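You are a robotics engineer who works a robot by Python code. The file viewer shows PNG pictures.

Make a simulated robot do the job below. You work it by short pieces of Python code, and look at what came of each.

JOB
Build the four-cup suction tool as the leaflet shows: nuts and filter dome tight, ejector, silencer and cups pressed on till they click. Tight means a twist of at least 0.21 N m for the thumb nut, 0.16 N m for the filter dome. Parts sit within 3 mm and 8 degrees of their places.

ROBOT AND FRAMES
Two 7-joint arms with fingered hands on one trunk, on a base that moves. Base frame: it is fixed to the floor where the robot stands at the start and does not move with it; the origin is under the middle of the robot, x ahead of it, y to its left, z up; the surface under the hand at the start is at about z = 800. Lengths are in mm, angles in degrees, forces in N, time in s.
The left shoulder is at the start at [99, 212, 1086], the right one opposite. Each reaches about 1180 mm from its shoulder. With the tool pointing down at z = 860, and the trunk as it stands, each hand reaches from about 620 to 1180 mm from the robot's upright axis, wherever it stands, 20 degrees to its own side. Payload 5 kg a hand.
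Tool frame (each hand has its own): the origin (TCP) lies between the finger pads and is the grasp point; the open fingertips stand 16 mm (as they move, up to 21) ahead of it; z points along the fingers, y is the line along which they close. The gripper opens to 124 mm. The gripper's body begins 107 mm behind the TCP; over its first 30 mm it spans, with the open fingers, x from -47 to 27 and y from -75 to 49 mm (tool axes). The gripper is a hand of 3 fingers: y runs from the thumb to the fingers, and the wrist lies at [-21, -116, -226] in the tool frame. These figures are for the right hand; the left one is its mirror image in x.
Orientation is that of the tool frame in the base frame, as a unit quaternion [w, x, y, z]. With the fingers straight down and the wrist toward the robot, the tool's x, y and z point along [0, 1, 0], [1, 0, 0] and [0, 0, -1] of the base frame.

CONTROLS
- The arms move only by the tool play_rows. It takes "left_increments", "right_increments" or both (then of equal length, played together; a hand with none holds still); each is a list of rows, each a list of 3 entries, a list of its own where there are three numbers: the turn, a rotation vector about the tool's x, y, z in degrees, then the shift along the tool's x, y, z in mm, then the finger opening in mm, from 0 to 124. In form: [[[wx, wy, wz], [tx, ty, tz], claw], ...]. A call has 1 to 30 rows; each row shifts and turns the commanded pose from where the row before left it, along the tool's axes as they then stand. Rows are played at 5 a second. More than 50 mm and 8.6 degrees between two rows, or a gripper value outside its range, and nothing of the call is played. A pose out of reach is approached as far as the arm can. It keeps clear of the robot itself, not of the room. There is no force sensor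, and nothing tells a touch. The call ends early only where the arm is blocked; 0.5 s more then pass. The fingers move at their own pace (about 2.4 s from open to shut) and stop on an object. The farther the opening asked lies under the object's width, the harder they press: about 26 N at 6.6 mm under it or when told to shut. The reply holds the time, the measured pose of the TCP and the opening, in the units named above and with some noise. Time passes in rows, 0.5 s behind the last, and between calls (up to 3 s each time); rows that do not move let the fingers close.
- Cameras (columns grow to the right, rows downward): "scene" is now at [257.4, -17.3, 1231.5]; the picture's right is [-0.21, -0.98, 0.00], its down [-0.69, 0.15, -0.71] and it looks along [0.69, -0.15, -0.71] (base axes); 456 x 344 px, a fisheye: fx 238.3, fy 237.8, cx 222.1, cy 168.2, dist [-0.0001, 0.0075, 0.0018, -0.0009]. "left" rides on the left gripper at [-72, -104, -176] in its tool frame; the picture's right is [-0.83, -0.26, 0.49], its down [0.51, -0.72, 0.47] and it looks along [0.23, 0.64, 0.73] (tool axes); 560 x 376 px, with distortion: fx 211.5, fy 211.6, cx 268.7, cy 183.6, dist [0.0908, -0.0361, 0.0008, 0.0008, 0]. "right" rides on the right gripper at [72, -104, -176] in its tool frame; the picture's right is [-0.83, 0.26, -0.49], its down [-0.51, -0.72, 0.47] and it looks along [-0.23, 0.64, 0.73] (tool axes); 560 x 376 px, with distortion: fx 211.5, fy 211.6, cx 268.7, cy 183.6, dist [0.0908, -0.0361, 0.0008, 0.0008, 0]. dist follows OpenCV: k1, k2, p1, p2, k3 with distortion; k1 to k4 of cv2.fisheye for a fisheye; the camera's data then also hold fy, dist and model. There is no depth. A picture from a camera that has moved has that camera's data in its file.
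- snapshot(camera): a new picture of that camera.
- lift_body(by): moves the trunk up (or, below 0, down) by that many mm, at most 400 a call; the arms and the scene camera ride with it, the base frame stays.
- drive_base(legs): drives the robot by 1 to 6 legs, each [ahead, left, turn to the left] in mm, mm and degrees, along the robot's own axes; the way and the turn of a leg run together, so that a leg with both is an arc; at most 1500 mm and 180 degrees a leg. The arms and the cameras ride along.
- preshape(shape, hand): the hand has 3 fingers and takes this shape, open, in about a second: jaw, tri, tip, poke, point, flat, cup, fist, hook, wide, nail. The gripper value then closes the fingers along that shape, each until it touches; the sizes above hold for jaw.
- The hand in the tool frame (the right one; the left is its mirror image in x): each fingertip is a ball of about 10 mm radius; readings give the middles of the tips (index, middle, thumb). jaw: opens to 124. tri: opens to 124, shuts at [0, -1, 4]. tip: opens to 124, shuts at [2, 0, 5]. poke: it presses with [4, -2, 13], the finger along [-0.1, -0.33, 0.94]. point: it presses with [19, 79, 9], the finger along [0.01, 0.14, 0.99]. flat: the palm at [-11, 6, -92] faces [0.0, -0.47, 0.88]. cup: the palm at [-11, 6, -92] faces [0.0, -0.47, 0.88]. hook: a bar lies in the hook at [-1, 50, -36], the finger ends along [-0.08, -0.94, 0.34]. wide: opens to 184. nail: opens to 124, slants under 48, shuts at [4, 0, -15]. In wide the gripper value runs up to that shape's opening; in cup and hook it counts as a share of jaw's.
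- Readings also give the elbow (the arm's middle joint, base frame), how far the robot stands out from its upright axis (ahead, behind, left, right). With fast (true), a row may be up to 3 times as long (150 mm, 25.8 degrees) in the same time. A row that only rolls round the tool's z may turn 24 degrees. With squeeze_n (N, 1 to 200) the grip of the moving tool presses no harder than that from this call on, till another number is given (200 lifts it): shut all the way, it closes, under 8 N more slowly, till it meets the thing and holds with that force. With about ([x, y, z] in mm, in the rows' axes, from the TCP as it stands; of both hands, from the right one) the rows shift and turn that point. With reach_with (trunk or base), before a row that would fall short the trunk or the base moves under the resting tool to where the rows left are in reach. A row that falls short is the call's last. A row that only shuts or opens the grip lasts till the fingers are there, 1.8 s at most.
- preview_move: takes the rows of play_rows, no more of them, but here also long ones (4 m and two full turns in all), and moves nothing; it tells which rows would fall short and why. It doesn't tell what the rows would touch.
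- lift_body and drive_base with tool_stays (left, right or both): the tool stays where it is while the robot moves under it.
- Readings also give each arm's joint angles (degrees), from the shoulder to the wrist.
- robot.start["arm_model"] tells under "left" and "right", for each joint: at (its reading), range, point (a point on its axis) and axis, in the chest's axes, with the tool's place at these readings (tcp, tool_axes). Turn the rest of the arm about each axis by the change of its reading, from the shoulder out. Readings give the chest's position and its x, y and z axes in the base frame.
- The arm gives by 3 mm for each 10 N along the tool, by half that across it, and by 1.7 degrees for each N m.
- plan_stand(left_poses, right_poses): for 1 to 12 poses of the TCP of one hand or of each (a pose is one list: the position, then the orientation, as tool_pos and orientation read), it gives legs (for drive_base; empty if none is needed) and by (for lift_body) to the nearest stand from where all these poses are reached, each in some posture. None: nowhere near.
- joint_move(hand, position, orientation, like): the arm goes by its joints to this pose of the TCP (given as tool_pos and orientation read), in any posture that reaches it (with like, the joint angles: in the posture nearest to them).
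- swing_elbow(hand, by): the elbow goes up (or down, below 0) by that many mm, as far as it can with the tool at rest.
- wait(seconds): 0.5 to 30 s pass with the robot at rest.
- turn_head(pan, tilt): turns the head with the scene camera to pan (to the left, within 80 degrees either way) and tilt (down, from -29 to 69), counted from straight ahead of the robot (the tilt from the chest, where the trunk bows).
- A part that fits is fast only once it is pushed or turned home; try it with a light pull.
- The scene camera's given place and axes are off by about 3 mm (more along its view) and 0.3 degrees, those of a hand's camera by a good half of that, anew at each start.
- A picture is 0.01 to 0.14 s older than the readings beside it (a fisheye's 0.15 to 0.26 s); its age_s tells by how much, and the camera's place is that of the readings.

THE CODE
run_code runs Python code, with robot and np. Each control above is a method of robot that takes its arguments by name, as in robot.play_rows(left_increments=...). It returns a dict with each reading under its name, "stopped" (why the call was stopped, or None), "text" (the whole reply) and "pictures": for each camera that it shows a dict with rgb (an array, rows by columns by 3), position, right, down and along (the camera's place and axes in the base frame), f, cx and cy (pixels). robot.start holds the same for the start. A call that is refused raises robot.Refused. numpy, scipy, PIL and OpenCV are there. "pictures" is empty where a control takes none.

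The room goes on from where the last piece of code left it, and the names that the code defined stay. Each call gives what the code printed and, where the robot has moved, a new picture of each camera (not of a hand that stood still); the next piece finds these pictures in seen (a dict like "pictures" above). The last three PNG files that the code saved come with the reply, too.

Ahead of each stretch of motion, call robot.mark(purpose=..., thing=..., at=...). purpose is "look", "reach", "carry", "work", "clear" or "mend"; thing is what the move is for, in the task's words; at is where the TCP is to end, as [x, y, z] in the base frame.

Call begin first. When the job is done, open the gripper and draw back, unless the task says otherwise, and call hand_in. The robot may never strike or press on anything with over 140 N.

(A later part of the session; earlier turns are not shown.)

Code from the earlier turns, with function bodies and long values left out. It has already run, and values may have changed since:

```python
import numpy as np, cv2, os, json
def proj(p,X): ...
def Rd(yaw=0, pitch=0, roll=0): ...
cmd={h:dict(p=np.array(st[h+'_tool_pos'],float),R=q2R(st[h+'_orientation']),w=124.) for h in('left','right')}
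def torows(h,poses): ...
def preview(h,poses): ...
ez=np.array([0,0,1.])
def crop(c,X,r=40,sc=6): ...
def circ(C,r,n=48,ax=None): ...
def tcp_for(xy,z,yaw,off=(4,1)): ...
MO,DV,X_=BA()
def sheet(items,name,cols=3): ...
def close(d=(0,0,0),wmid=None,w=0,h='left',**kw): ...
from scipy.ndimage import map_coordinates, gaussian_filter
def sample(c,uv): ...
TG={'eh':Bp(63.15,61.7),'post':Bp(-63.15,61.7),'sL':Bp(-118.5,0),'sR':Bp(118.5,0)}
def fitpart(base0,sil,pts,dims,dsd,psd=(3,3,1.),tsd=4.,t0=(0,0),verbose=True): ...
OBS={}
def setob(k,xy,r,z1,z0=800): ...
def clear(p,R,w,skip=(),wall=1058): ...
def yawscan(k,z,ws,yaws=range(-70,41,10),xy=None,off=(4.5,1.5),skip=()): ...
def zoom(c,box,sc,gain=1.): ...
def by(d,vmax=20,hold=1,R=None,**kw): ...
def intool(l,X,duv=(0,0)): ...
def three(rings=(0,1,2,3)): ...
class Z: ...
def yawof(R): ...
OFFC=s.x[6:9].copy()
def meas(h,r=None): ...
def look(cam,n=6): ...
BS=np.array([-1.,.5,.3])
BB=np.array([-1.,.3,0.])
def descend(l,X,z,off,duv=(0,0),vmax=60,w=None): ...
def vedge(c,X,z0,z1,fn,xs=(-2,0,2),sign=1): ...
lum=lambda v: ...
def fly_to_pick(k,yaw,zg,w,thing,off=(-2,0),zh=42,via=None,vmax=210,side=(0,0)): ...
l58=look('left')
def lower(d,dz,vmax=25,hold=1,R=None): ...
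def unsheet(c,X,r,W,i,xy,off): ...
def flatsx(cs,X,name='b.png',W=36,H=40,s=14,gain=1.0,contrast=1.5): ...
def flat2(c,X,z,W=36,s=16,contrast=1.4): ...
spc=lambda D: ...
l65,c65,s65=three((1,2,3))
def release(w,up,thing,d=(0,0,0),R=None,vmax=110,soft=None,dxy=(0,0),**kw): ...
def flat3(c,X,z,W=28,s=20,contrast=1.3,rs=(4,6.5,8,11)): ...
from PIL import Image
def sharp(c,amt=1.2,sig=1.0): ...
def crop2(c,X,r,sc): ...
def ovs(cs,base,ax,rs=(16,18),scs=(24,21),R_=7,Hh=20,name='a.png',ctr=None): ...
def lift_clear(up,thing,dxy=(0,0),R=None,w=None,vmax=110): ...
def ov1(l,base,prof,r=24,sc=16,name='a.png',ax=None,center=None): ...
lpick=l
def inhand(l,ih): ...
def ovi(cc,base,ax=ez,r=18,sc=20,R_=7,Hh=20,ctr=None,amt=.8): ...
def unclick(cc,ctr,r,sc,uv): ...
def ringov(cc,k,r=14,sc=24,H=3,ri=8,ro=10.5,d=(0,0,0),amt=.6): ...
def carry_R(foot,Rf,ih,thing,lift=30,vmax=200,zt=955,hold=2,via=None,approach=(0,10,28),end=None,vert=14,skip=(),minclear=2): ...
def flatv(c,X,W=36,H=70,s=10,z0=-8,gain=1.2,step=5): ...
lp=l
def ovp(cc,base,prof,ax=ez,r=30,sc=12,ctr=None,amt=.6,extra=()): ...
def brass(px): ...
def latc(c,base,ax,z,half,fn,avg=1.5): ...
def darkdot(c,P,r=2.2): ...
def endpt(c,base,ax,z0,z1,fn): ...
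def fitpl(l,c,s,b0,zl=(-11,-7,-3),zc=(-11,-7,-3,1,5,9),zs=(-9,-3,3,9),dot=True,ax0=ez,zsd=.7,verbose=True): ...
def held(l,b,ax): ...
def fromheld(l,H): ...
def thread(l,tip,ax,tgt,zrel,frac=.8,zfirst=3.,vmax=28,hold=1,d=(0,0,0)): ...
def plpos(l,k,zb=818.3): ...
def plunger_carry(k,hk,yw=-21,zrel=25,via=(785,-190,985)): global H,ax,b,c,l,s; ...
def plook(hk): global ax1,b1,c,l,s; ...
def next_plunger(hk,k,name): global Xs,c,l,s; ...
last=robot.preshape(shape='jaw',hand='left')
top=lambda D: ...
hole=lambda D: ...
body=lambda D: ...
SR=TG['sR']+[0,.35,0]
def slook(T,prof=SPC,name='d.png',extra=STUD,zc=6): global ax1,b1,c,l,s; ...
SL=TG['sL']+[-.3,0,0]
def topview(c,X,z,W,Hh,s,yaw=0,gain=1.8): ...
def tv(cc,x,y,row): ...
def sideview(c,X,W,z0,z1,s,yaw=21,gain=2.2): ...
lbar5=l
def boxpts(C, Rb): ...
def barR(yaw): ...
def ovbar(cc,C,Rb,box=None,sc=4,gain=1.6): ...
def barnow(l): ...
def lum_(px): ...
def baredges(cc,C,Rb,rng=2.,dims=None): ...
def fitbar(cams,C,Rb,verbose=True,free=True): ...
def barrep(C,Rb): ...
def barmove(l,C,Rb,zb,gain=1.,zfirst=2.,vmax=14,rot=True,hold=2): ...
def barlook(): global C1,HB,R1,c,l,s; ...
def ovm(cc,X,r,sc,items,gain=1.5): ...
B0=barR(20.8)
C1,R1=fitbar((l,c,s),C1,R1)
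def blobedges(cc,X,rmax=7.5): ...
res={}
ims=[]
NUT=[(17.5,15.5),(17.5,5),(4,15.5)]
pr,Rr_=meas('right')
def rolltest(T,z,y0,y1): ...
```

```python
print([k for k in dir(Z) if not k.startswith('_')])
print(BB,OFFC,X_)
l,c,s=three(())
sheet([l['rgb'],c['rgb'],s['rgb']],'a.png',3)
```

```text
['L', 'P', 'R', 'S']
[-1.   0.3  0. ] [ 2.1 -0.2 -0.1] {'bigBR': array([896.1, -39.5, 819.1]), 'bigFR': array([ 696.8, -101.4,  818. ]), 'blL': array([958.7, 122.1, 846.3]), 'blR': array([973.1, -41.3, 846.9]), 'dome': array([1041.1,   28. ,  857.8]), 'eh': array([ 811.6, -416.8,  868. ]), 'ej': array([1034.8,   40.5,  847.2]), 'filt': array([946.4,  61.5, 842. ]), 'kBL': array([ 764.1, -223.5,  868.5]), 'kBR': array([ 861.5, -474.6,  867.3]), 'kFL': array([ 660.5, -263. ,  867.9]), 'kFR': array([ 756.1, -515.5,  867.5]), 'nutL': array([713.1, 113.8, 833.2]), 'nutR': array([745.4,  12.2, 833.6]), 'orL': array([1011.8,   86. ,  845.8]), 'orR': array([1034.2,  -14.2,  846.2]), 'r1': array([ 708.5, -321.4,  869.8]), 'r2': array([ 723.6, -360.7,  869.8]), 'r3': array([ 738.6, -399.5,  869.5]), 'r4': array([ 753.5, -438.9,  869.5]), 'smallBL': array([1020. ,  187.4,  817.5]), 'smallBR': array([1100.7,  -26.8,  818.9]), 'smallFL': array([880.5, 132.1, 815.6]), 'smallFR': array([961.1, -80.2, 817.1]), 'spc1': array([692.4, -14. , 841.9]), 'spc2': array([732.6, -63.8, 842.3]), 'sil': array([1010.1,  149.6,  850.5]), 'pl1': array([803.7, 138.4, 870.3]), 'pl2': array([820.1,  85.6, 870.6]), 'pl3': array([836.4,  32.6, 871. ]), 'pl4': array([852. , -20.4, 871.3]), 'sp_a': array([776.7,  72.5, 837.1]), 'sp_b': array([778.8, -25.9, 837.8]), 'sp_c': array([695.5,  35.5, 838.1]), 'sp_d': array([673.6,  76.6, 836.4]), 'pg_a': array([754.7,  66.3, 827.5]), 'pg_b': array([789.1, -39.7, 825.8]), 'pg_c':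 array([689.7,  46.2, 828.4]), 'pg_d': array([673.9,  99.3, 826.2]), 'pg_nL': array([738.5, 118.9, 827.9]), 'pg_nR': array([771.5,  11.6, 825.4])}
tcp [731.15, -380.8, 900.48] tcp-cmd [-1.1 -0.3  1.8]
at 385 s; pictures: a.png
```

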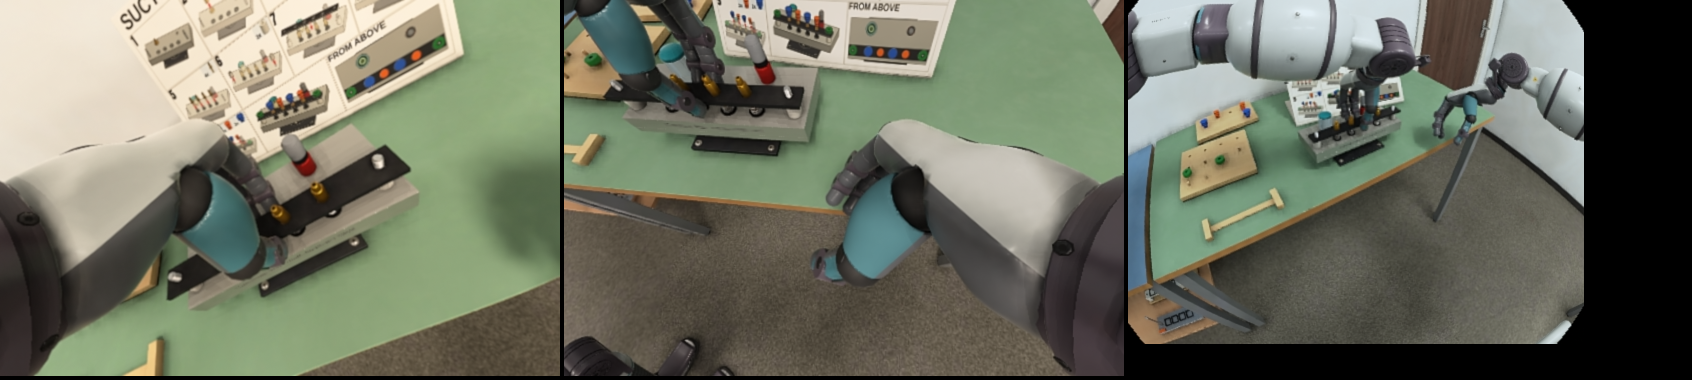

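```python
print(last['left_width'],last['left_fingertips'])
w0=last['left_width']
for w in (34,38,42,46): print(w,clear(cmd['left']['p'],cmd['left']['R'],w,skip=()), clear(cmd['left']['p']+[0,0,20],cmd['left']['R'],w))
```

```text
25.2 [[-9.0, 22.1, 5.2], [14.3, 22.4, 4.8], [-1.3, -23.6, 3.2]]
34 (12.6, 'h2') (12.7, 'h2')
38 (14.5, 'h2') (14.6, 'h2')
42 (16.5, 'h2') (16.6, 'h2')
46 (18.4, 'h2') (18.5, 'h2')
at 385 s; pictures: none, as the robot has not moved
```

```python
release(42,48,'black bar',d=(0,0,1.5),soft=[24,30])
l,c,s=three(())
sheet([l['rgb'],c['rgb'],s['rgb']],'a.png',3)
```

```text
released t 388.1 [ 731.6 -380.   947.5] 43.1 None
tcp [731.13, -379.48, 947.65] tcp-cmd [-0.5  1.7 -0.7]
at 388 s; pictures: scene, left, a.png
```

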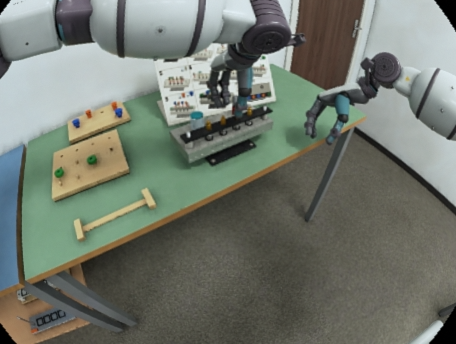

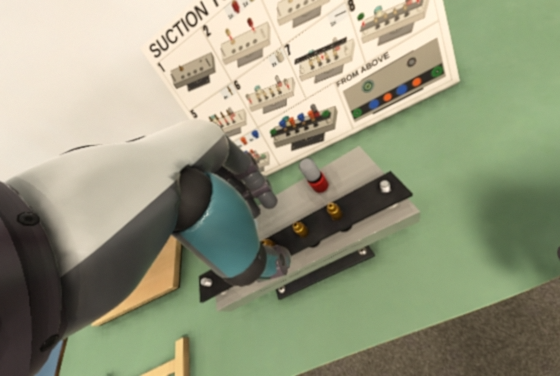

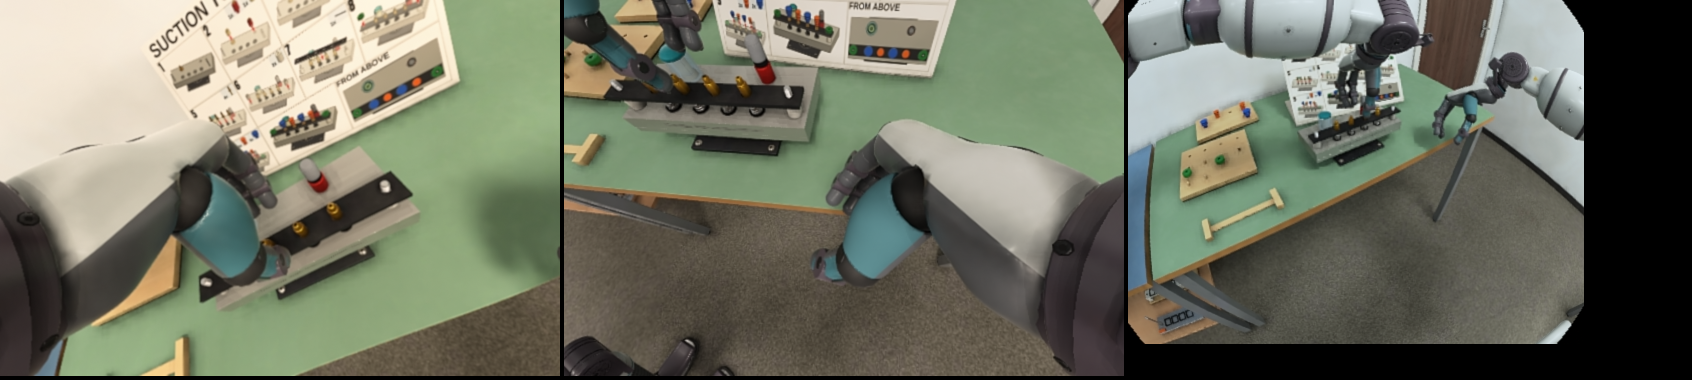

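```python
C2,R2=fitbar((l,c,s),C1,R1);barrep(C2,R2);barrep(C1,R1)
a1=ovbar(c,C2,R2,sc=5);a2=ovbar(l,C2,R2,sc=4)
sheet([a1,a2],'a.png',1)
sheet([flatv(c,SR,W=40,H=65,s=10),flatv(l,SR,W=40,H=65,s=10),flatv(l,SL,W=40,H=65,s=10),flatv(s,SL,W=40,H=65,s=10)],'b.png',4)
```

```text
n [79, 72, 73] rms 0.11 dx [-0.01, 0.34, -0.19, 0.08, -0.09, 0.12, 1.57, 1.16, 0.03] sd [0.15, 0.21, 0.23, 0.29, 0.67, 0.08, 0.43, 0.26, 0.34]
L bottom of hole rel. stud (u,v,z) [-0.06, -0.58, 24.62]
R bottom of hole rel. stud (u,v,z) [-0.24, -0.74, 24.35]
centre [-0.35, -0.76, 30.5] rot about u,v,z [0.25, 0.07, 0.06]
L bottom of hole rel. stud (u,v,z) [0.27, -0.46, 24.72]
R bottom of hole rel. stud (u,v,z) [0.09, -1.11, 24.63]
centre [-0.03, -0.88, 30.69] rot about u,v,z [0.14, 0.02, -0.06]
at 388 s; pictures: a.png, b.png
```

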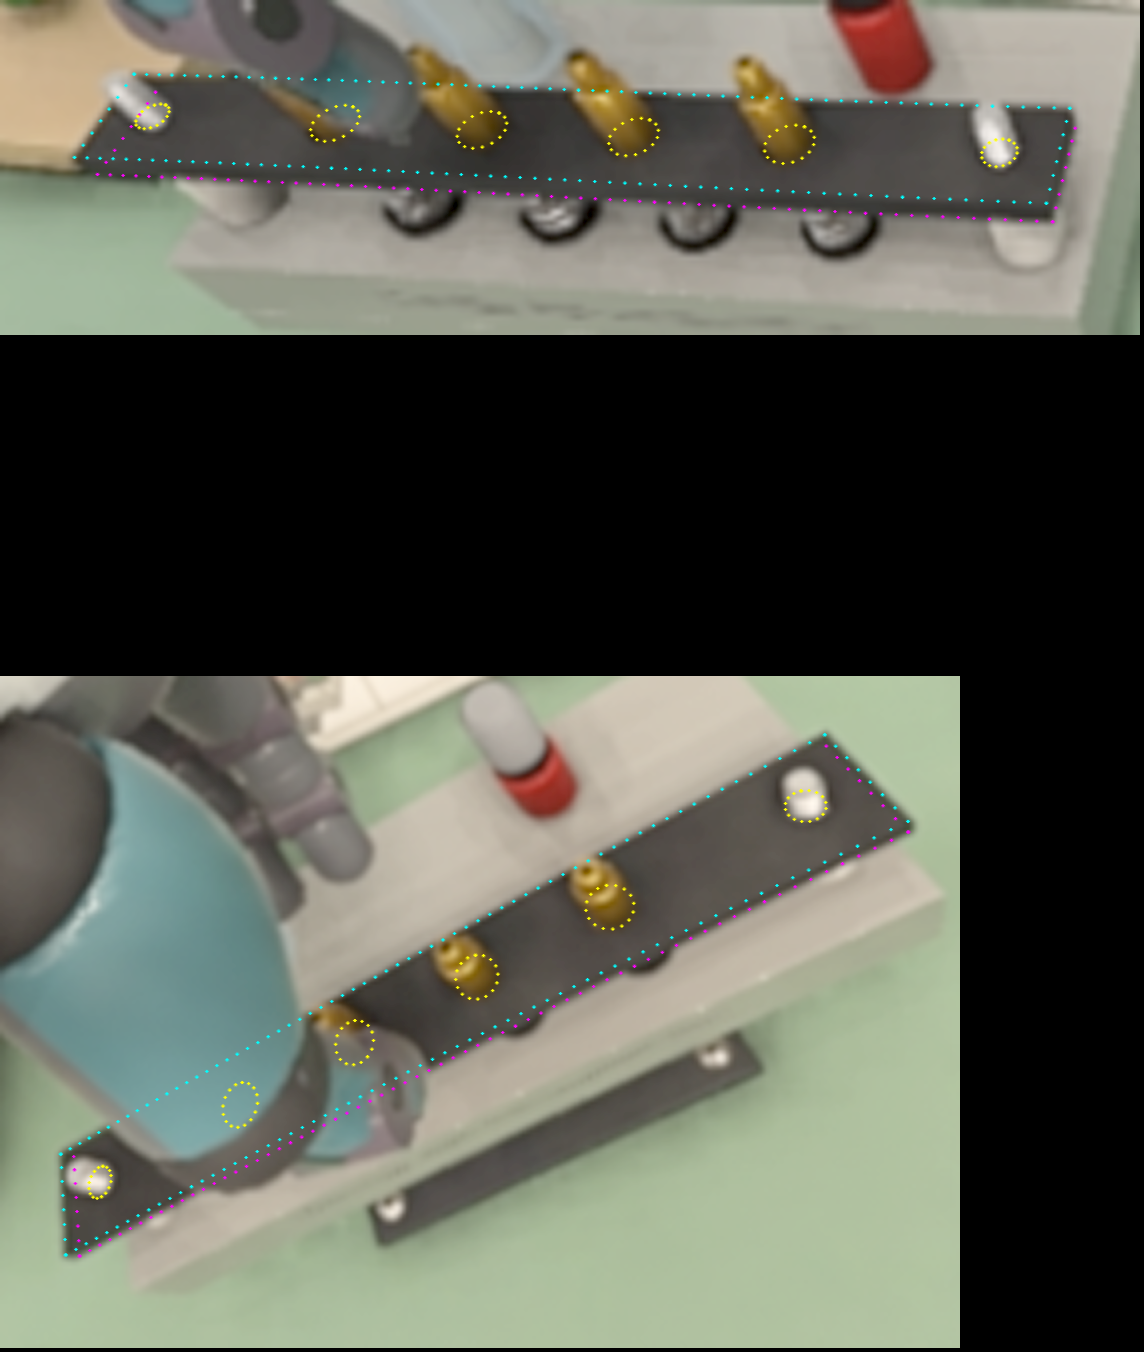

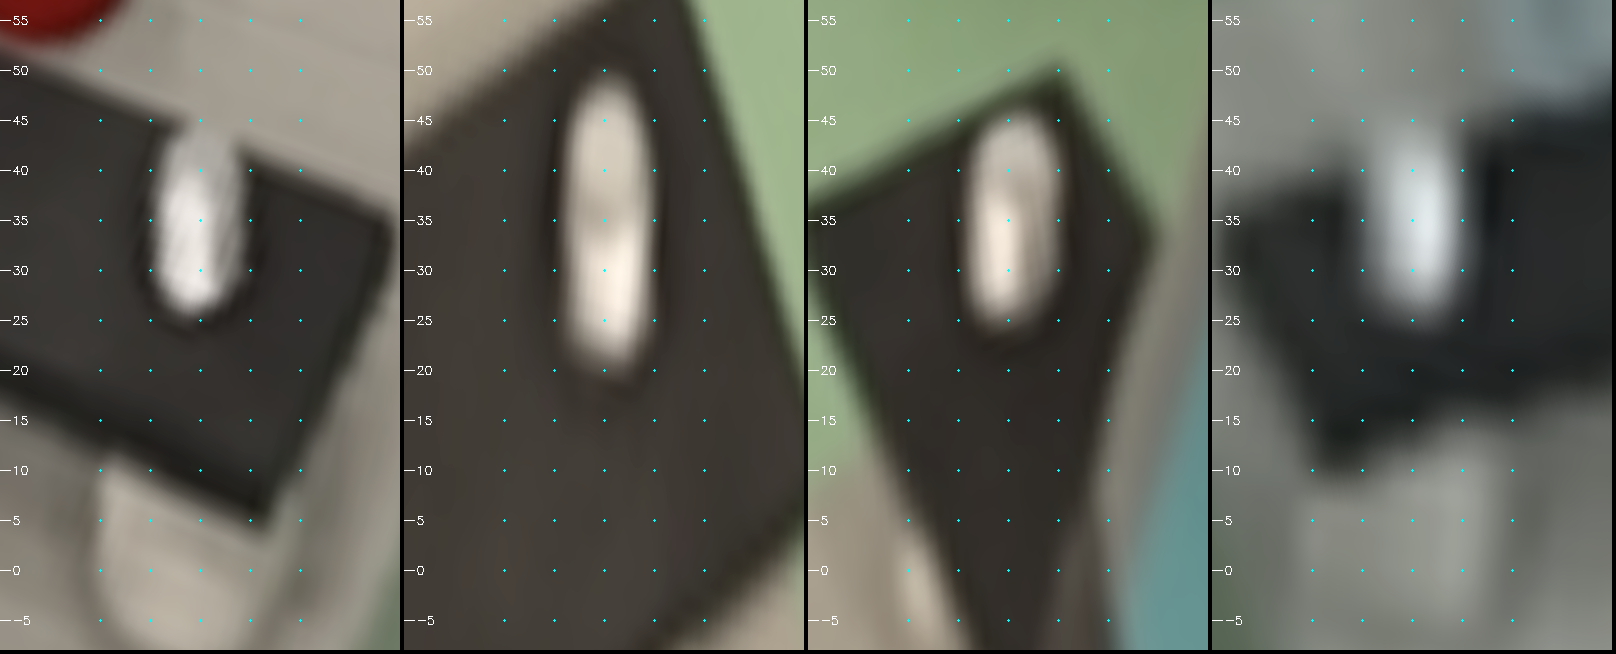

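```python
def edges(cc,T,z,half=8,fn=lambda v:v.mean(-1),th=None):
    d=np.array(T)-cc['position'];d[2]=0;d/=np.linalg.norm(d);e=np.array([d[1],-d[0],0])
    xs=np.arange(-half,half,.05);v=np.mean([fn(sample(cc,proj(cc,T+ez*(z+dz)+xs[:,None]*e))) for dz in(-1,0,1)],0)
    g=np.gradient(gaussian_filter(v,5));n=len(xs)
    def pk(g,lo,hi):
        k=lo+g[lo:hi].argmax();w=np.maximum(g[max(0,k-25):k+26]-.5*g[k],0);return (xs[max(0,k-25):k+26]*w).sum()/w.sum()
    a=pk(g,0,n//2-40);b=pk(-g,n//2+40,n)
    return e,(a+b)/2,b-a
lg=lambda v:np.log(v.mean(-1)+10)
STD={}
for nm,T in(('L',SL),('R',SR)):
    A=[];b=[]
    for cc,wt in((l,1),(c,1),(s,.5)):
        o=[edges(cc,T,z,fn=lambda v:np.minimum(v.mean(-1),140)) for z in(33,35,37)]
        print(nm,cc['cam'],o[0][0],[(round(x[1],2),round(x[2],1)) for x in o])
        A.append(o[0][0][:2]*wt);b.append(np.mean([x[1] for x in o])*wt)
    x=np.linalg.lstsq(np.array(A),np.array(b),rcond=None)[0];print(nm,'offset',x,np.array(A)@x-b);STD[nm]=T+np.r_[x,0]
for k in('nutL','nutR'):
    yawscan(k,837,(46,30),yaws=range(-60,71,10))
```

```text
L left [ 1.  -0.1  0. ] [(np.float64(0.47), np.float64(8.7)), (np.float64(0.46), np.float64(8.6)), (np.float64(0.55), np.float64(8.6))]
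L right [ 1.  -0.2  0. ] [(np.float64(0.09), np.float64(8.4)), (np.float64(0.17), np.float64(8.4)), (np.float64(0.21), np.float64(8.1))]
L scene [-0. -1.  0.] [(np.float64(0.68), np.float64(8.1)), (np.float64(0.57), np.float64(8.5)), (np.float64(0.44), np.float64(8.7))]
L offset [ 0.2 -0.6] [-0.2  0.2 -0. ]
R left [-0.1 -1.   0. ] [(np.float64(0.49), np.float64(8.4)), (np.float64(0.48), np.float64(8.5)), (np.float64(0.5), np.float64(8.5))]
R right [ 0.7 -0.7  0. ] [(np.float64(-0.07), np.float64(8.5)), (np.float64(-0.18), np.float64(8.3)), (np.float64(-0.13), np.float64(8.3))]
R scene [-0.4 -0.9  0. ] [(np.float64(-2.13), np.float64(8.9)), (np.float64(-2.11), np.float64(9.0)), (np.float64(-2.04), np.float64(8.6))]
R offset [0.2 0.1] [-0.6  0.2  1. ]
nutL [(-60, 6.1, 'pg_nL'), (-50, 2.1, 'pg_nL'), (-40, -1.9, 'pg_nL'), (-30, -5.2, 'pg_nL'), (-20, -6.0, 'pg_nL'), (-10, -6.0, 'pg_nL'), (0, -5.6, 'pg_nL'), (10, -3.8, 'pg_d'), (20, -3.9, 'pg_nL'), (30, -6.0, 'pg_nL'), (40, -6.0, 'pg_nL'), (50, -6.0, 'pg_nL'), (60, -3.9, 'pg_nL'), (70, -0.1, 'pg_nL')]
nutR [(-60, 1.1, 'pg_nR'), (-50, -2.9, 'pg_nR'), (-40, -5.7, 'pg_nR'), (-30, -6.0, 'pg_nR'), (-20, -6.0, 'pg_nR'), (-10, -4.9, 'pg_nR'), (0, -1.5, 'pg_nR'), (10, -4.8, 'pg_nR'), (20, -6.0, 'pg_nR'), (30, -6.0, 'pg_nR'), (40, -5.8, 'pg_nR'), (50, -2.9, 'pg_nR'), (60, 1.1, 'pg_nR'), (70, 5.2, 'pg_nR')]
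at 388 s; pictures: none, as the robot has not moved
```

```python
for k in('nutL','nutR'):
    yawscan(k,837,(44,29),yaws=list(range(-110,-49,10))+list(range(60,121,10)),off=(3.5,0))
def reach(p,R,w=40):
    p0,R0_=cmd['left']['p'],cmd['left']['R']
    poses=[(p0+[0,0,20],R0_,w),(np.array(p)+[0,0,60],R,w),(np.array(p),R,w)]
    rows=torows('left',poses);return robot.preview_move(left_increments=rows)['text']
for y in(70,80,90,-70,-80):
    t=reach(tcp_for(X_['nutR'],837,y),Rd(y));print(y,t[:420].replace('\n',' | '))
print(BS)
```

```text
nutL [(-110, 6.4, 'pg_d'), (-100, 10.5, 'pg_d'), (-90, 15.1, 'pg_d'), (-80, 13.3, 'pg_a'), (-70, 10.3, 'pg_a'), (-60, 6.3, 'pg_nL'), (-50, 2.1, 'pg_nL'), (60, -2.7, 'pg_nL'), (70, 1.2, 'pg_nL'), (80, 5.4, 'pg_nL'), (90, 9.5, 'pg_nL'), (100, 13.4, 'pg_nL'), (110, 15.8, 'pg_nL'), (120, 12.2, 'pg_nL')]
nutR [(-110, 8.8, 'pg_a'), (-100, 8.9, 'pg_a'), (-90, 11.2, 'pg_a'), (-80, 9.3, 'pg_nR'), (-70, 5.2, 'pg_nR'), (-60, 1.0, 'pg_nR'), (-50, -3.0, 'pg_nR'), (60, 2.4, 'pg_nR'), (70, 5.0, 'pg_a'), (80, 8.5, 'pg_a'), (90, 5.1, 'pg_a'), (100, 4.4, 'pg_a'), (110, 6.8, 'pg_a'), (120, 7.6, 'pg_nR')]
70 every row is in reach | left fingertips at the last pose, as now bent (base frame): [[766.0, 36.0, 831.0], [744.0, 44.0, 831.0], [736.0, -21.0, 833.0]]
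80 every row is in reach | left fingertips at the last pose, as now bent (base frame): [[762.0, 40.0, 831.0], [738.0, 44.0, 831.0], [742.0, -22.0, 833.0]]
90 every row is in reach | left fingertips at the last pose, as now bent (base frame): [[757.0, 42.0, 831.0], [733.0, 42.0, 831.0], [748.0, -22.0, 833.0]]
-70 every row is in reach | left fingertips at the last pose, as now bent (base frame): [[742.0, -20.0, 831.0], [764.0, -12.0, 831.0], [728.0, 43.0, 833.0]]
-80 every row is in reach | left fingertips at the last pose, as now bent (base frame): [[736.0, -19.0, 831.0], [760.0, -15.0, 831.0], [734.0, 45.0, 833.0]]
[-1.   0.5  0.3]
at 388 s; pictures: scene
```

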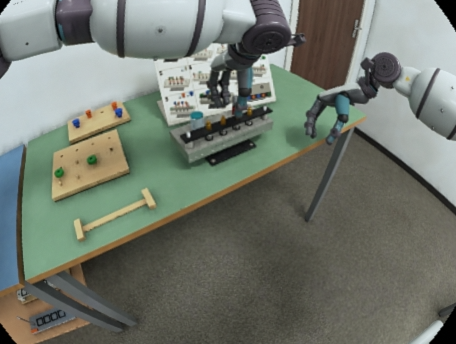

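```python
SLm=np.array([689.1,-269.95,868.5]);SRm=np.array([773.0,-490.85,868.5])
for k in 'L','R': print(k,STD[k],res[k])
fly_to_pick('nutR',80,837,44,'green thumb nut',off=(3.5,0),zh=40,via=(742,-170,955))
l=look('left');s=look('scene',12)
N0=np.r_[X_['nutR'][:2],818.3]
NUT=[(14.5,4),(14.5,15),(4.4,15)]
sheet([ovp(l,N0,NUT,r=40,sc=9,extra=[(np.r_[OBS['pg_nR'][0],818],[(4,0),(4,10)]),(np.r_[OBS['pg_a'][0],818],[(4,0),(4,10)])]),ovp(s,N0,NUT,r=20,sc=18)],'a.png',2)
```

```text
L [ 689.2 -269.8  868.5] [ 689.  -270.3  868.5]
R [ 773.7 -490.4  868.5] [ 772.9 -490.9  868.5]
path clearance (15.6, 'h1t', [736.0, -303.0, 951.0])
t=391.2 rows 15 pos [750.5  11.4 876.8] read-cmd [0.6 0.4 0.1] rot [0.0, 0.0, -0.1] w 43.4 None J [146, 38, -116, 102, 79, -103, 138]
at 391 s; pictures: scene, left, a.png
```

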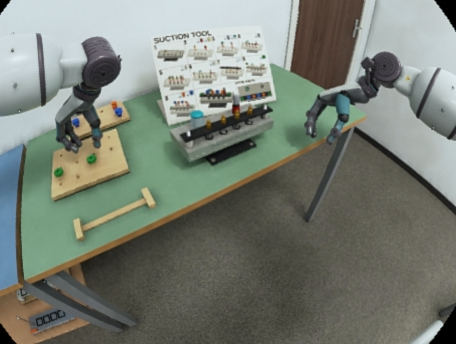

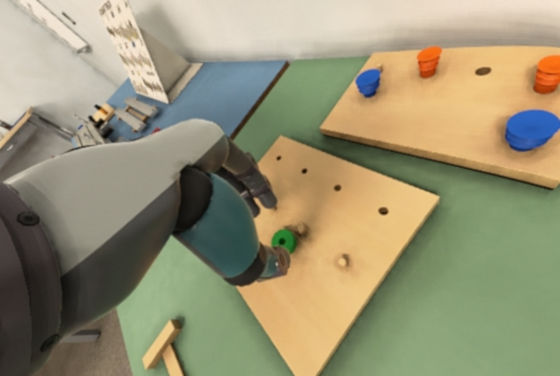

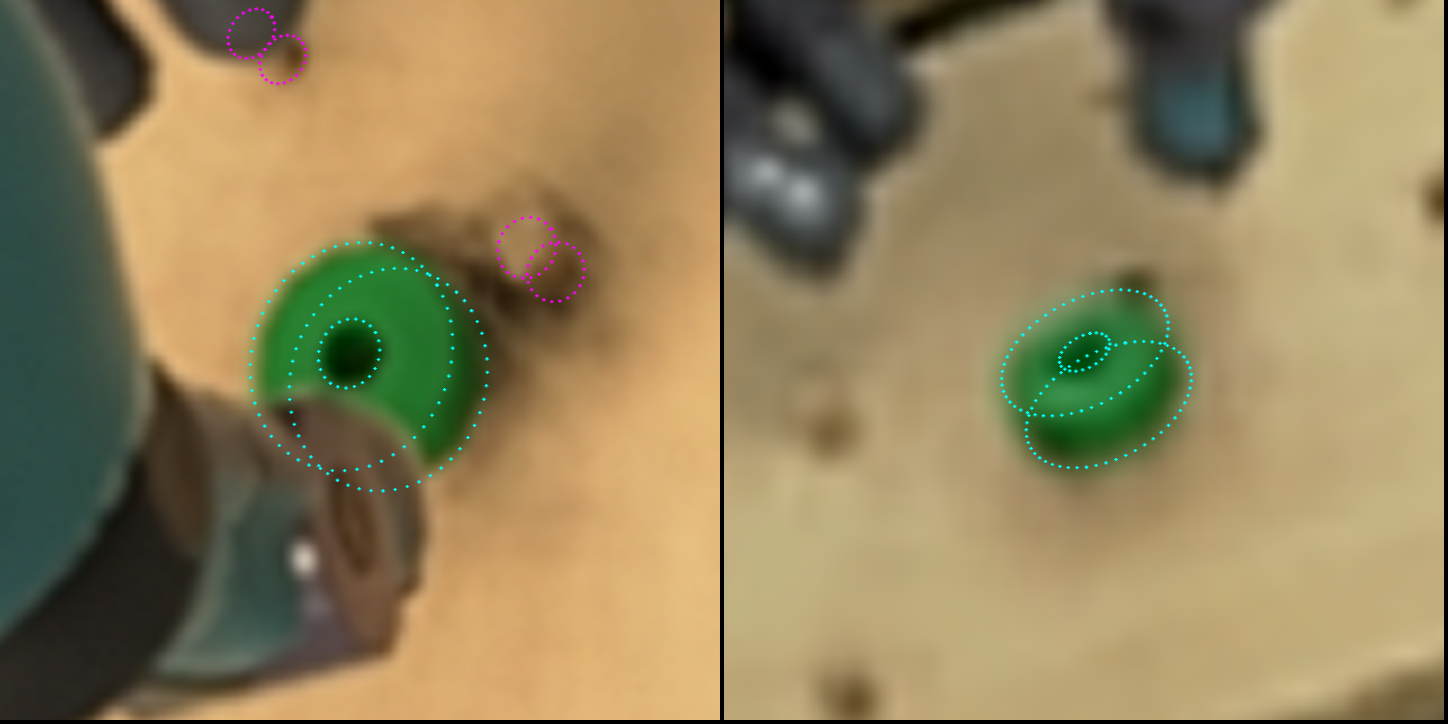

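```python
def outline(cc,base,ax,sec,fn,rng=3.5,n=40,minc=15,inner=None):
    """sub-pixel silhouette points of a coloured part near its predicted outline"""
    pts=np.vstack([circ(base+ax*z,r,72,ax)[:-1] for r,z in sec]);P=proj(cc,pts);h=cv2.convexHull(P.astype(np.float32)*100,returnPoints=False).ravel();P=P[h]
    Q=np.vstack([P,P[:1]]);d=np.r_[0,np.cumsum(np.linalg.norm(np.diff(Q,axis=0),axis=1))];ts=np.linspace(0,d[-1],n,endpoint=False)
    at=lambda t:np.c_[np.interp(t%d[-1],d,Q[:,0]),np.interp(t%d[-1],d,Q[:,1])]
    U=at(ts);Tn=at(ts+1)-at(ts-1);Tn/=np.linalg.norm(Tn,axis=1,keepdims=True);Nn=np.c_[Tn[:,1],-Tn[:,0]]
    if ((P.mean(0)-U)*Nn).sum(1).mean()>0: Nn=-Nn
    xs=np.arange(-rng,rng+.01,.1);out=[]
    for u,nv in zip(U,Nn):
        v=fn(sample(cc,u+xs[:,None]*nv));hi=v[:12].mean();lo=v[-10:].mean()
        if hi-lo<minc or (inner is not None and hi<inner): continue
        th=(hi+lo)/2;j=np.where(v>th)[0].max()
        if j>=len(xs)-1: continue
        out.append(u+nv*(xs[j]+.1*(v[j]-th)/(v[j]-v[j+1])))
    return np.array(out)
grn=lambda v:(v[...,1]-np.maximum(v[...,0],v[...,2]))/(v.sum(-1)/3+25)*100
def showpts(cc,X,r,sc,pts,base,prof,ax=ez,extra=()):
    im=ovp(cc,base,prof,ax,r=r,sc=sc,ctr=X,extra=extra);_,M=crop(cc,X,r,sc)
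    for u in pts: q=M@np.r_[u,1];cv2.circle(im,(int(q[0]),int(q[1])),3,(255,0,0),-1)
    return im
nsec=lambda D:[(D['R'],D['z0']),(D['R'],D['H'])]
ND={'R':14.,'z0':4.,'H':15.}
pl_=outline(l,N0,ez,nsec(ND),grn,minc=20);ps_=outline(s,N0,ez,nsec(ND),grn,rng=2.5,n=24,minc=12)
ud=darkdot(l,N0+[0,0,15],2.6)
print(len(pl_),len(ps_),ud,proj(l,N0+[0,0,15]))
sheet([showpts(l,N0+[0,0,10],24,14,list(pl_)+[ud],N0,NUT),showpts(s,N0+[0,0,10],14,24,ps_,N0,NUT)],'a.png',2)
Image.fromarray(zoom(l,(340,35,560,170),7,1.2)).save('b.png')
```

```text
30 24 [281.  241.6] [281.3 240.7]
at 391 s; pictures: a.png, b.png
```

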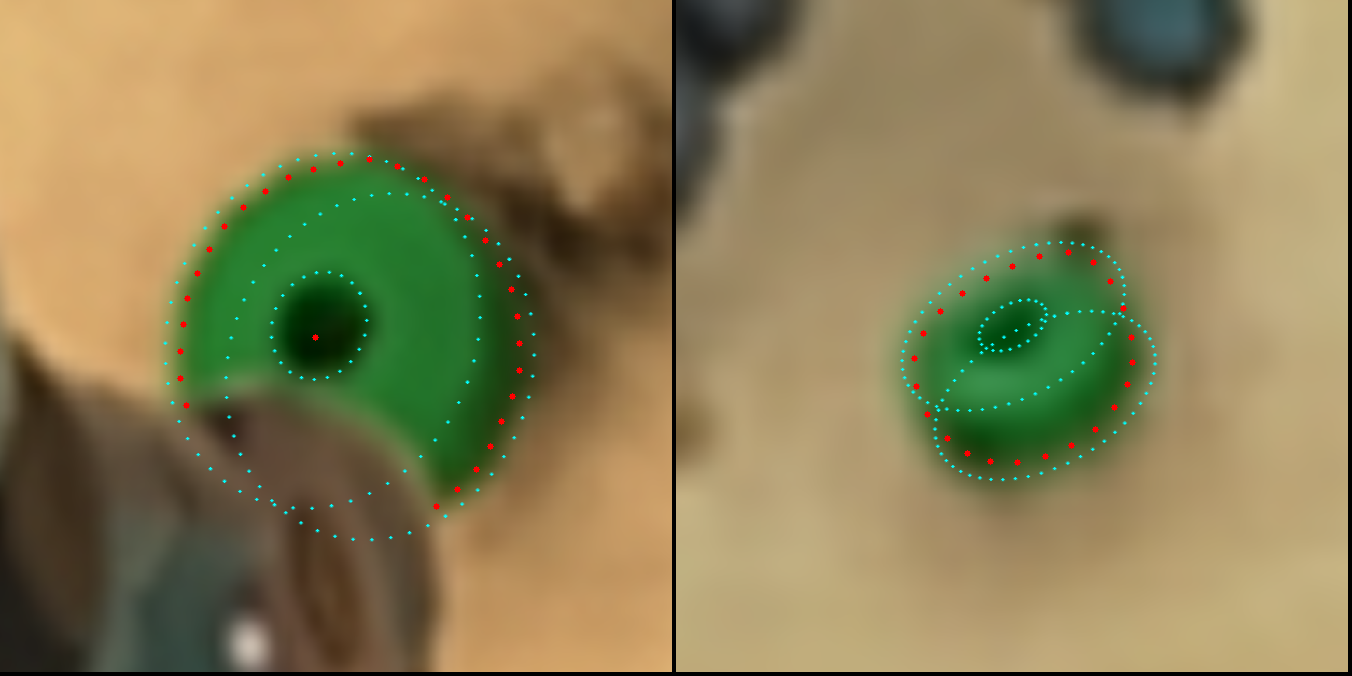

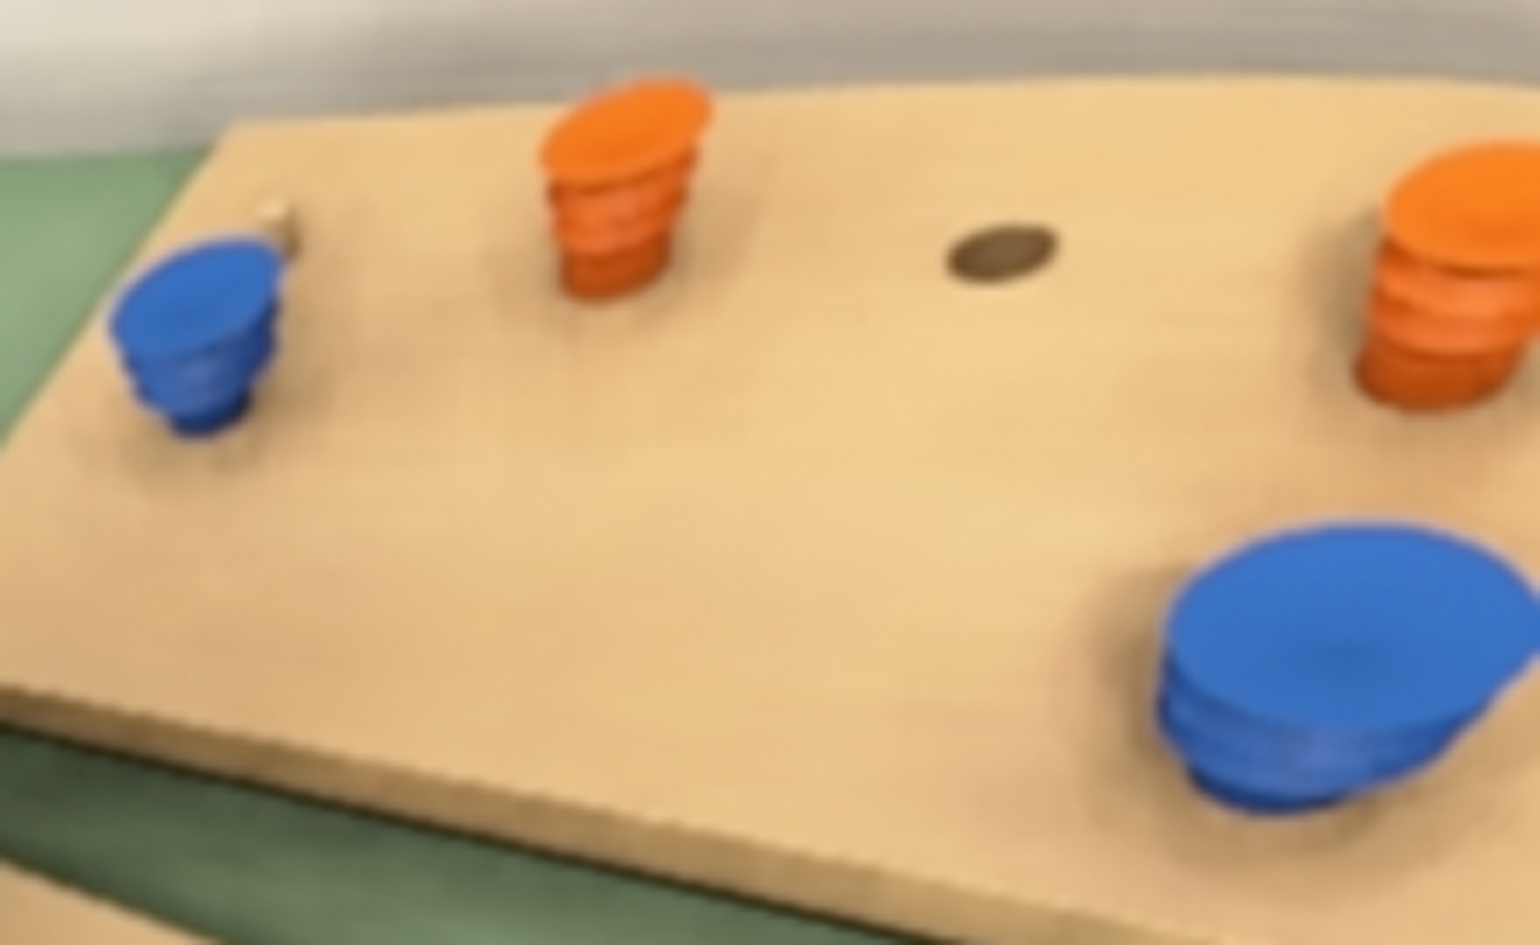

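```python
Lcups=l;Scups=s
grn2=lambda v:(v[...,1]-v[...,0])
pl_=outline(l,N0,ez,nsec(ND),grn2,minc=40);ps_=outline(s,N0,ez,nsec(ND),grn2,rng=2.5,n=24,minc=20)
Nb,Nax,D=fitpart(N0,[(l,nsec,pl_),(s,nsec,ps_)],[(l,lambda D:D['H'],proj(l,N0+[0,0,15]))],ND,{'R':1,'z0':1.5,'H':1},psd=(3,3,.5),tsd=.3)
print('in tool',intool(l,Nb+[0,0,D['H']]))
sheet([showpts(l,N0+[0,0,10],24,14,list(pl_),Nb,nsec(D)),showpts(s,N0+[0,0,10],14,24,ps_,Nb,nsec(D))],'a.png',2)
```

```text
base [745.44, 12.24, 818.26] tilt [0. 0.] sd [0.16, 0.23, 0.45, 0.3, 0.3] {'R': 13.9, 'z0': 4.9, 'H': 14.4} res [-0.2  0.   0.1  0.   0.1  0.3  0.3  0.4 -0.1  0.1 -0.  -0.1 -0.  -0.1 -0.1 -0.  -0.1 -0.1 -0.  -0.1  0.1  0.3  0.4  0.5  0.4  0.1 -0.4 -0.5 -0.4 -0.2 -0.3
 -0.2 -0.1  0.   0.   0.  -0.1 -0.1 -0.2 -0.1  0.   0.  -0.  -0.   0.   0.   0.  -0.  -0.1 -0.1 -0.2 -0.2 -0.2 -0.3  0.3  0.1]
in tool [ 5.1 -0.4 44.1]
at 391 s; pictures: a.png
```

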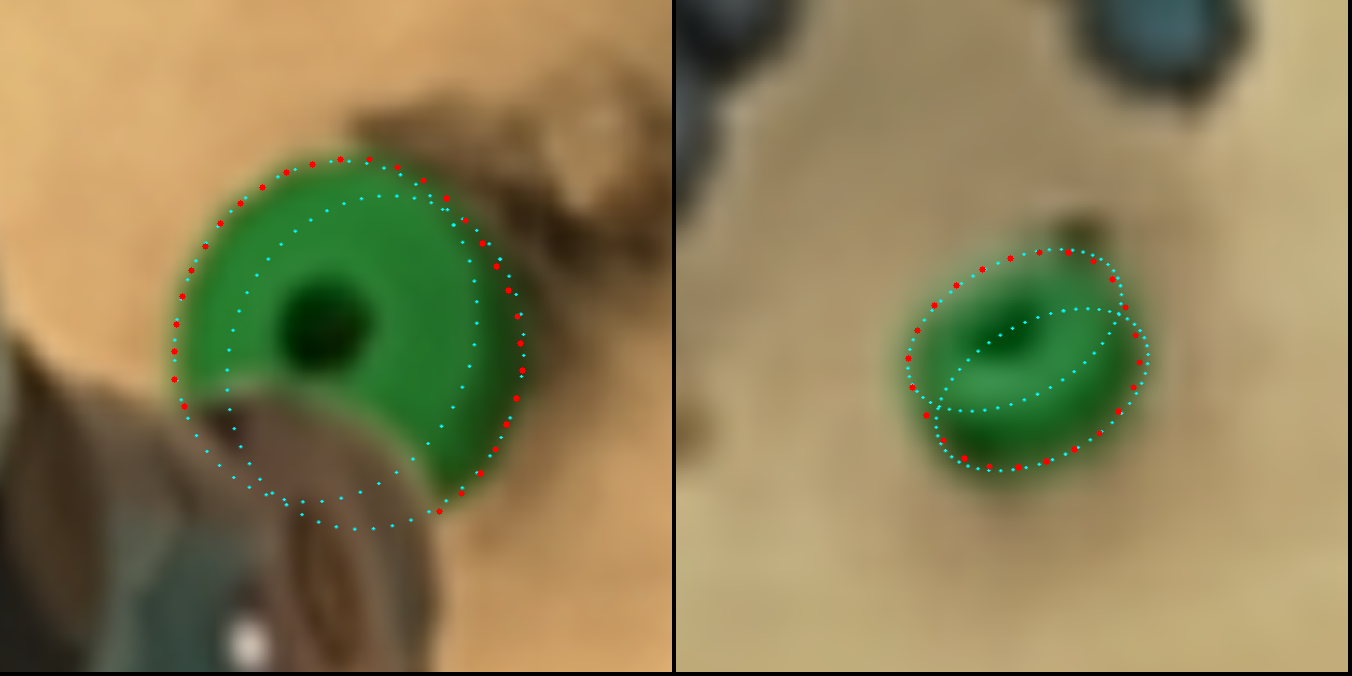

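```python
ND=dict(R=14.,z0=4.5,H=14.5);NUT=[(14,4.5),(14,14.5),(4.4,14.5)]
descend(l,Nb+[0,0,14.5],836.4,(4.2,0.3),w=40)
l=look('left');s=look('scene',12)
print(l['tp'][0],l['tp'][0]-cmd['left']['p'],'in tool',intool(l,Nb+[0,0,14.5]),last['left_fingertips'])
sheet([ovp(l,Nb,NUT,r=40,sc=9),ovp(s,Nb,NUT,r=24,sc=15)],'a.png',2)
```

```text
part in tool [ 5.1 -0.4 44. ] shift [-1.  -0.5  0. ] -40.3
t=392.7 rows 7 pos [748.9  10.7 835.9] read-cmd [ 0.   0.2 -0.4] rot [0.0, 0.0, -0.1] w 40.2 None J [144, 38, -117, 102, 77, -101, 141]
[748.2  10.8 836.4] [-0.7  0.2  0. ] in tool [3.  1.  3.6] [[-9.0, 30.4, 5.3], [15.4, 30.6, 5.0], [0.8, -31.0, 4.0]]
at 393 s; pictures: scene, left, a.png
```

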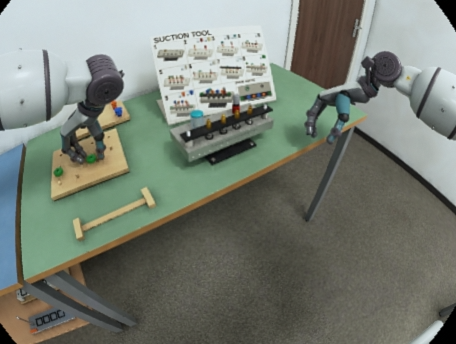

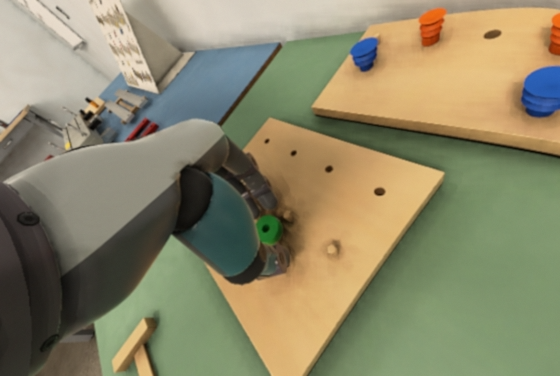

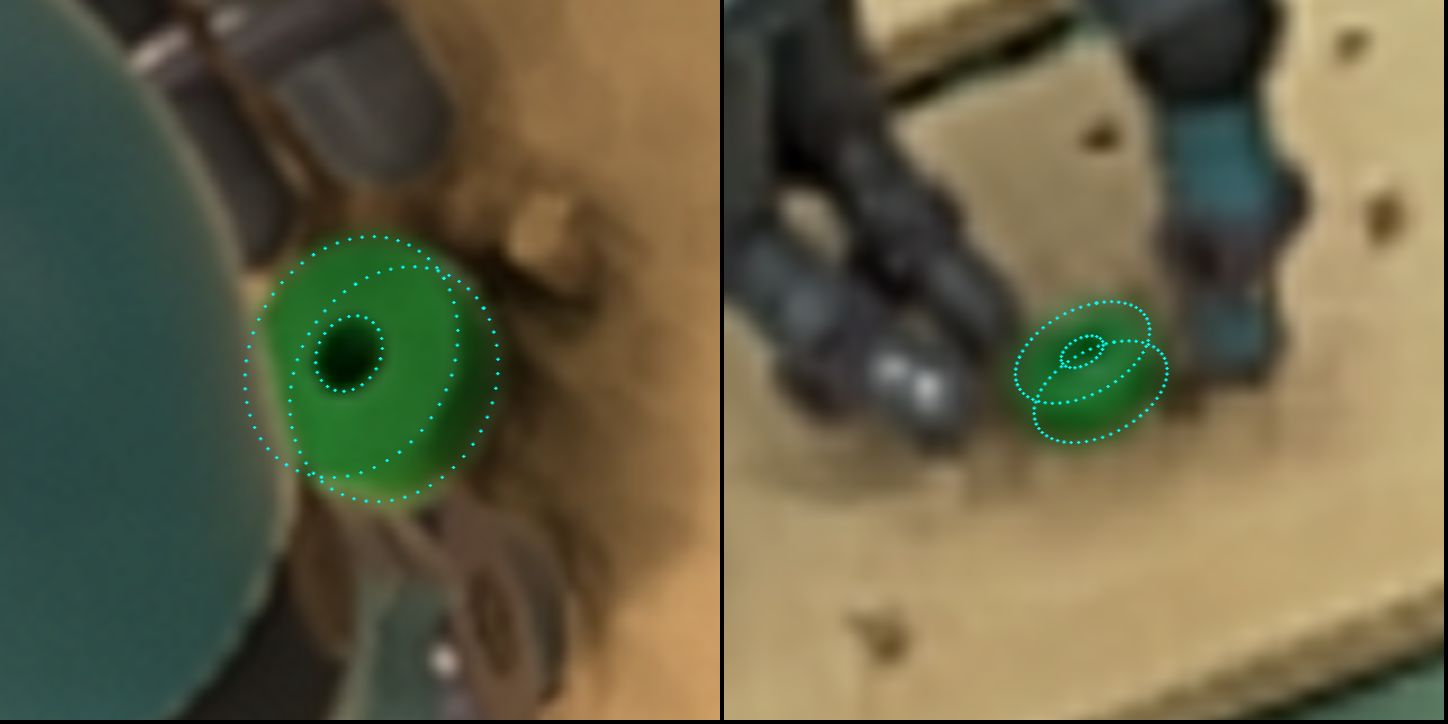

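```python
close(squeeze_n=12)
l=look('left');s=look('scene',12)
print(l['tp'][0],l['tp'][0]-cmd['left']['p'],'in tool',intool(l,Nb+[0,0,14.5]),last['left_fingertips'])
sheet([ovp(l,Nb,NUT,r=40,sc=9),ovp(s,Nb,NUT,r=24,sc=15)],'a.png',2)
```

```text
t=394.0 closed pos [750.7   9.5 835.5] bias [ 1.8 -1.  -0.8] w 18.4 tips [[-8.6, 17.9, 6.0], [17.0, 18.4, 5.6], [0.2, -24.5, 3.4]] None
[748.8   9.3 836. ] [-0.1 -1.2 -0.3] in tool [3.8 2.3 3.3] [[-8.6, 17.9, 6.0], [17.0, 18.4, 5.6], [0.2, -24.5, 3.4]]
at 394 s; pictures: scene, left, a.png
```

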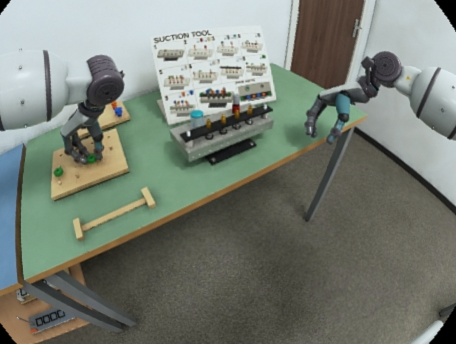

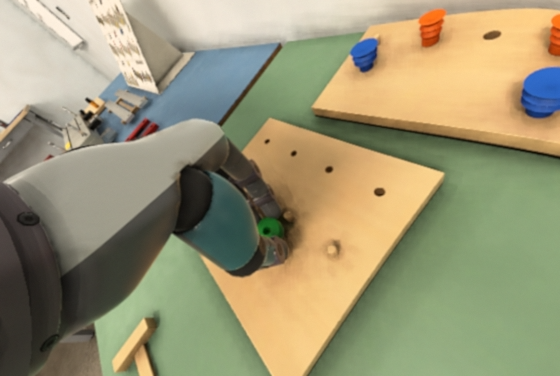

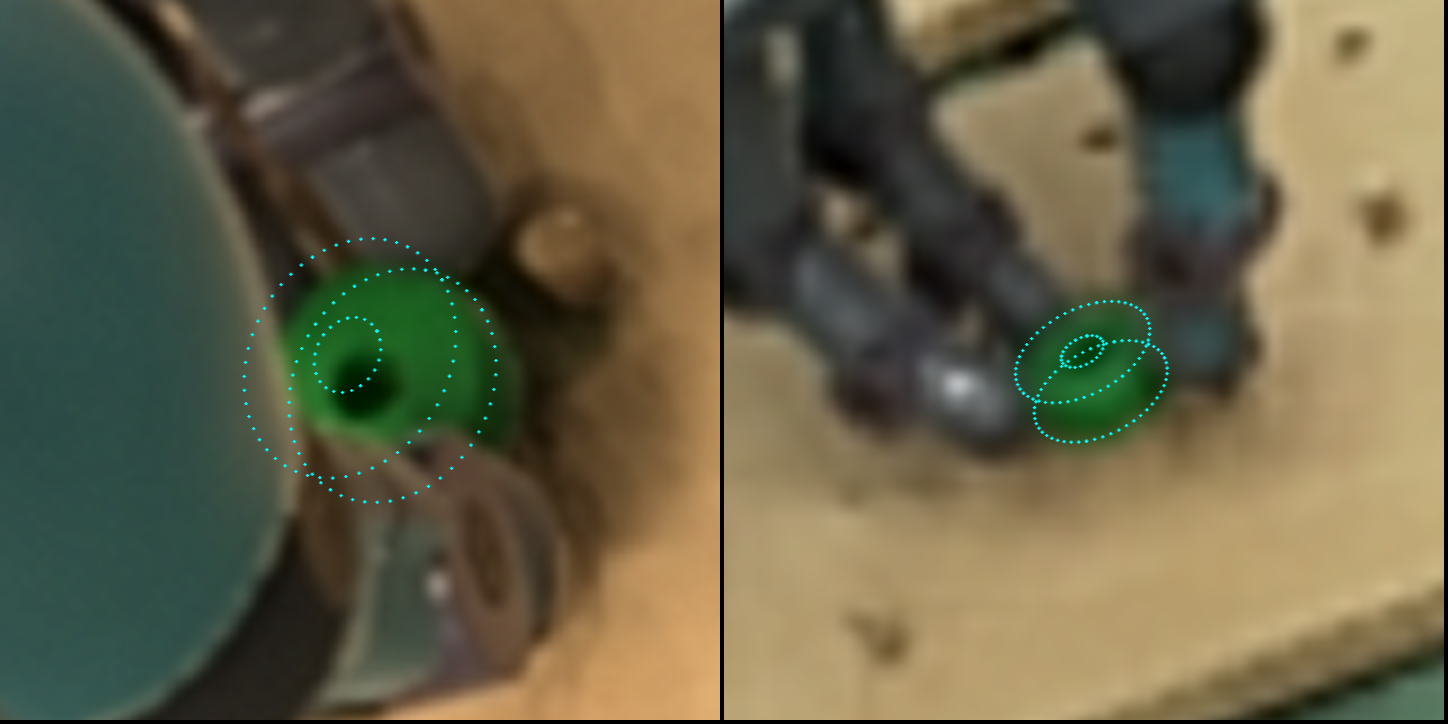

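```python
def holefit(cc,P,r=4.4,rng=2.5,ax=ez,fn=lambda v:-v[...,1]):
    return outline(cc,P,ax,[(r,0)],fn,rng=rng,n=16,minc=15)
b0=Nb+[1,-3.5,0]
pl_=outline(l,b0,ez,nsec(ND),grn2,minc=25,rng=3);ps_=outline(s,b0,ez,nsec(ND),grn2,rng=2.5,n=24,minc=20);ph=holefit(l,b0+[0,0,14.5],4.1)
sheet([showpts(l,b0+[0,0,10],24,14,list(pl_)+list(ph),b0,NUT),showpts(s,b0+[0,0,10],14,24,ps_,b0,NUT)],'a.png',2)
print(np.round(pl_,1).tolist())
```

```text
[[282.7, 230.1], [282.7, 232.4], [282.4, 234.6], [281.6, 236.8], [256.8, 227.6], [256.9, 225.3], [257.6, 223.3], [258.8, 221.4], [260.3, 219.8], [262.1, 218.5], [264.0, 217.5], [266.1, 216.9], [268.2, 216.8], [270.2, 217.0], [272.2, 217.4], [274.2, 218.1], [276.0, 219.4], [277.6, 221.0], [279.1, 222.6], [280.4, 224.1], [281.6, 225.9], [282.4, 227.9]]
at 394 s; pictures: a.png
```

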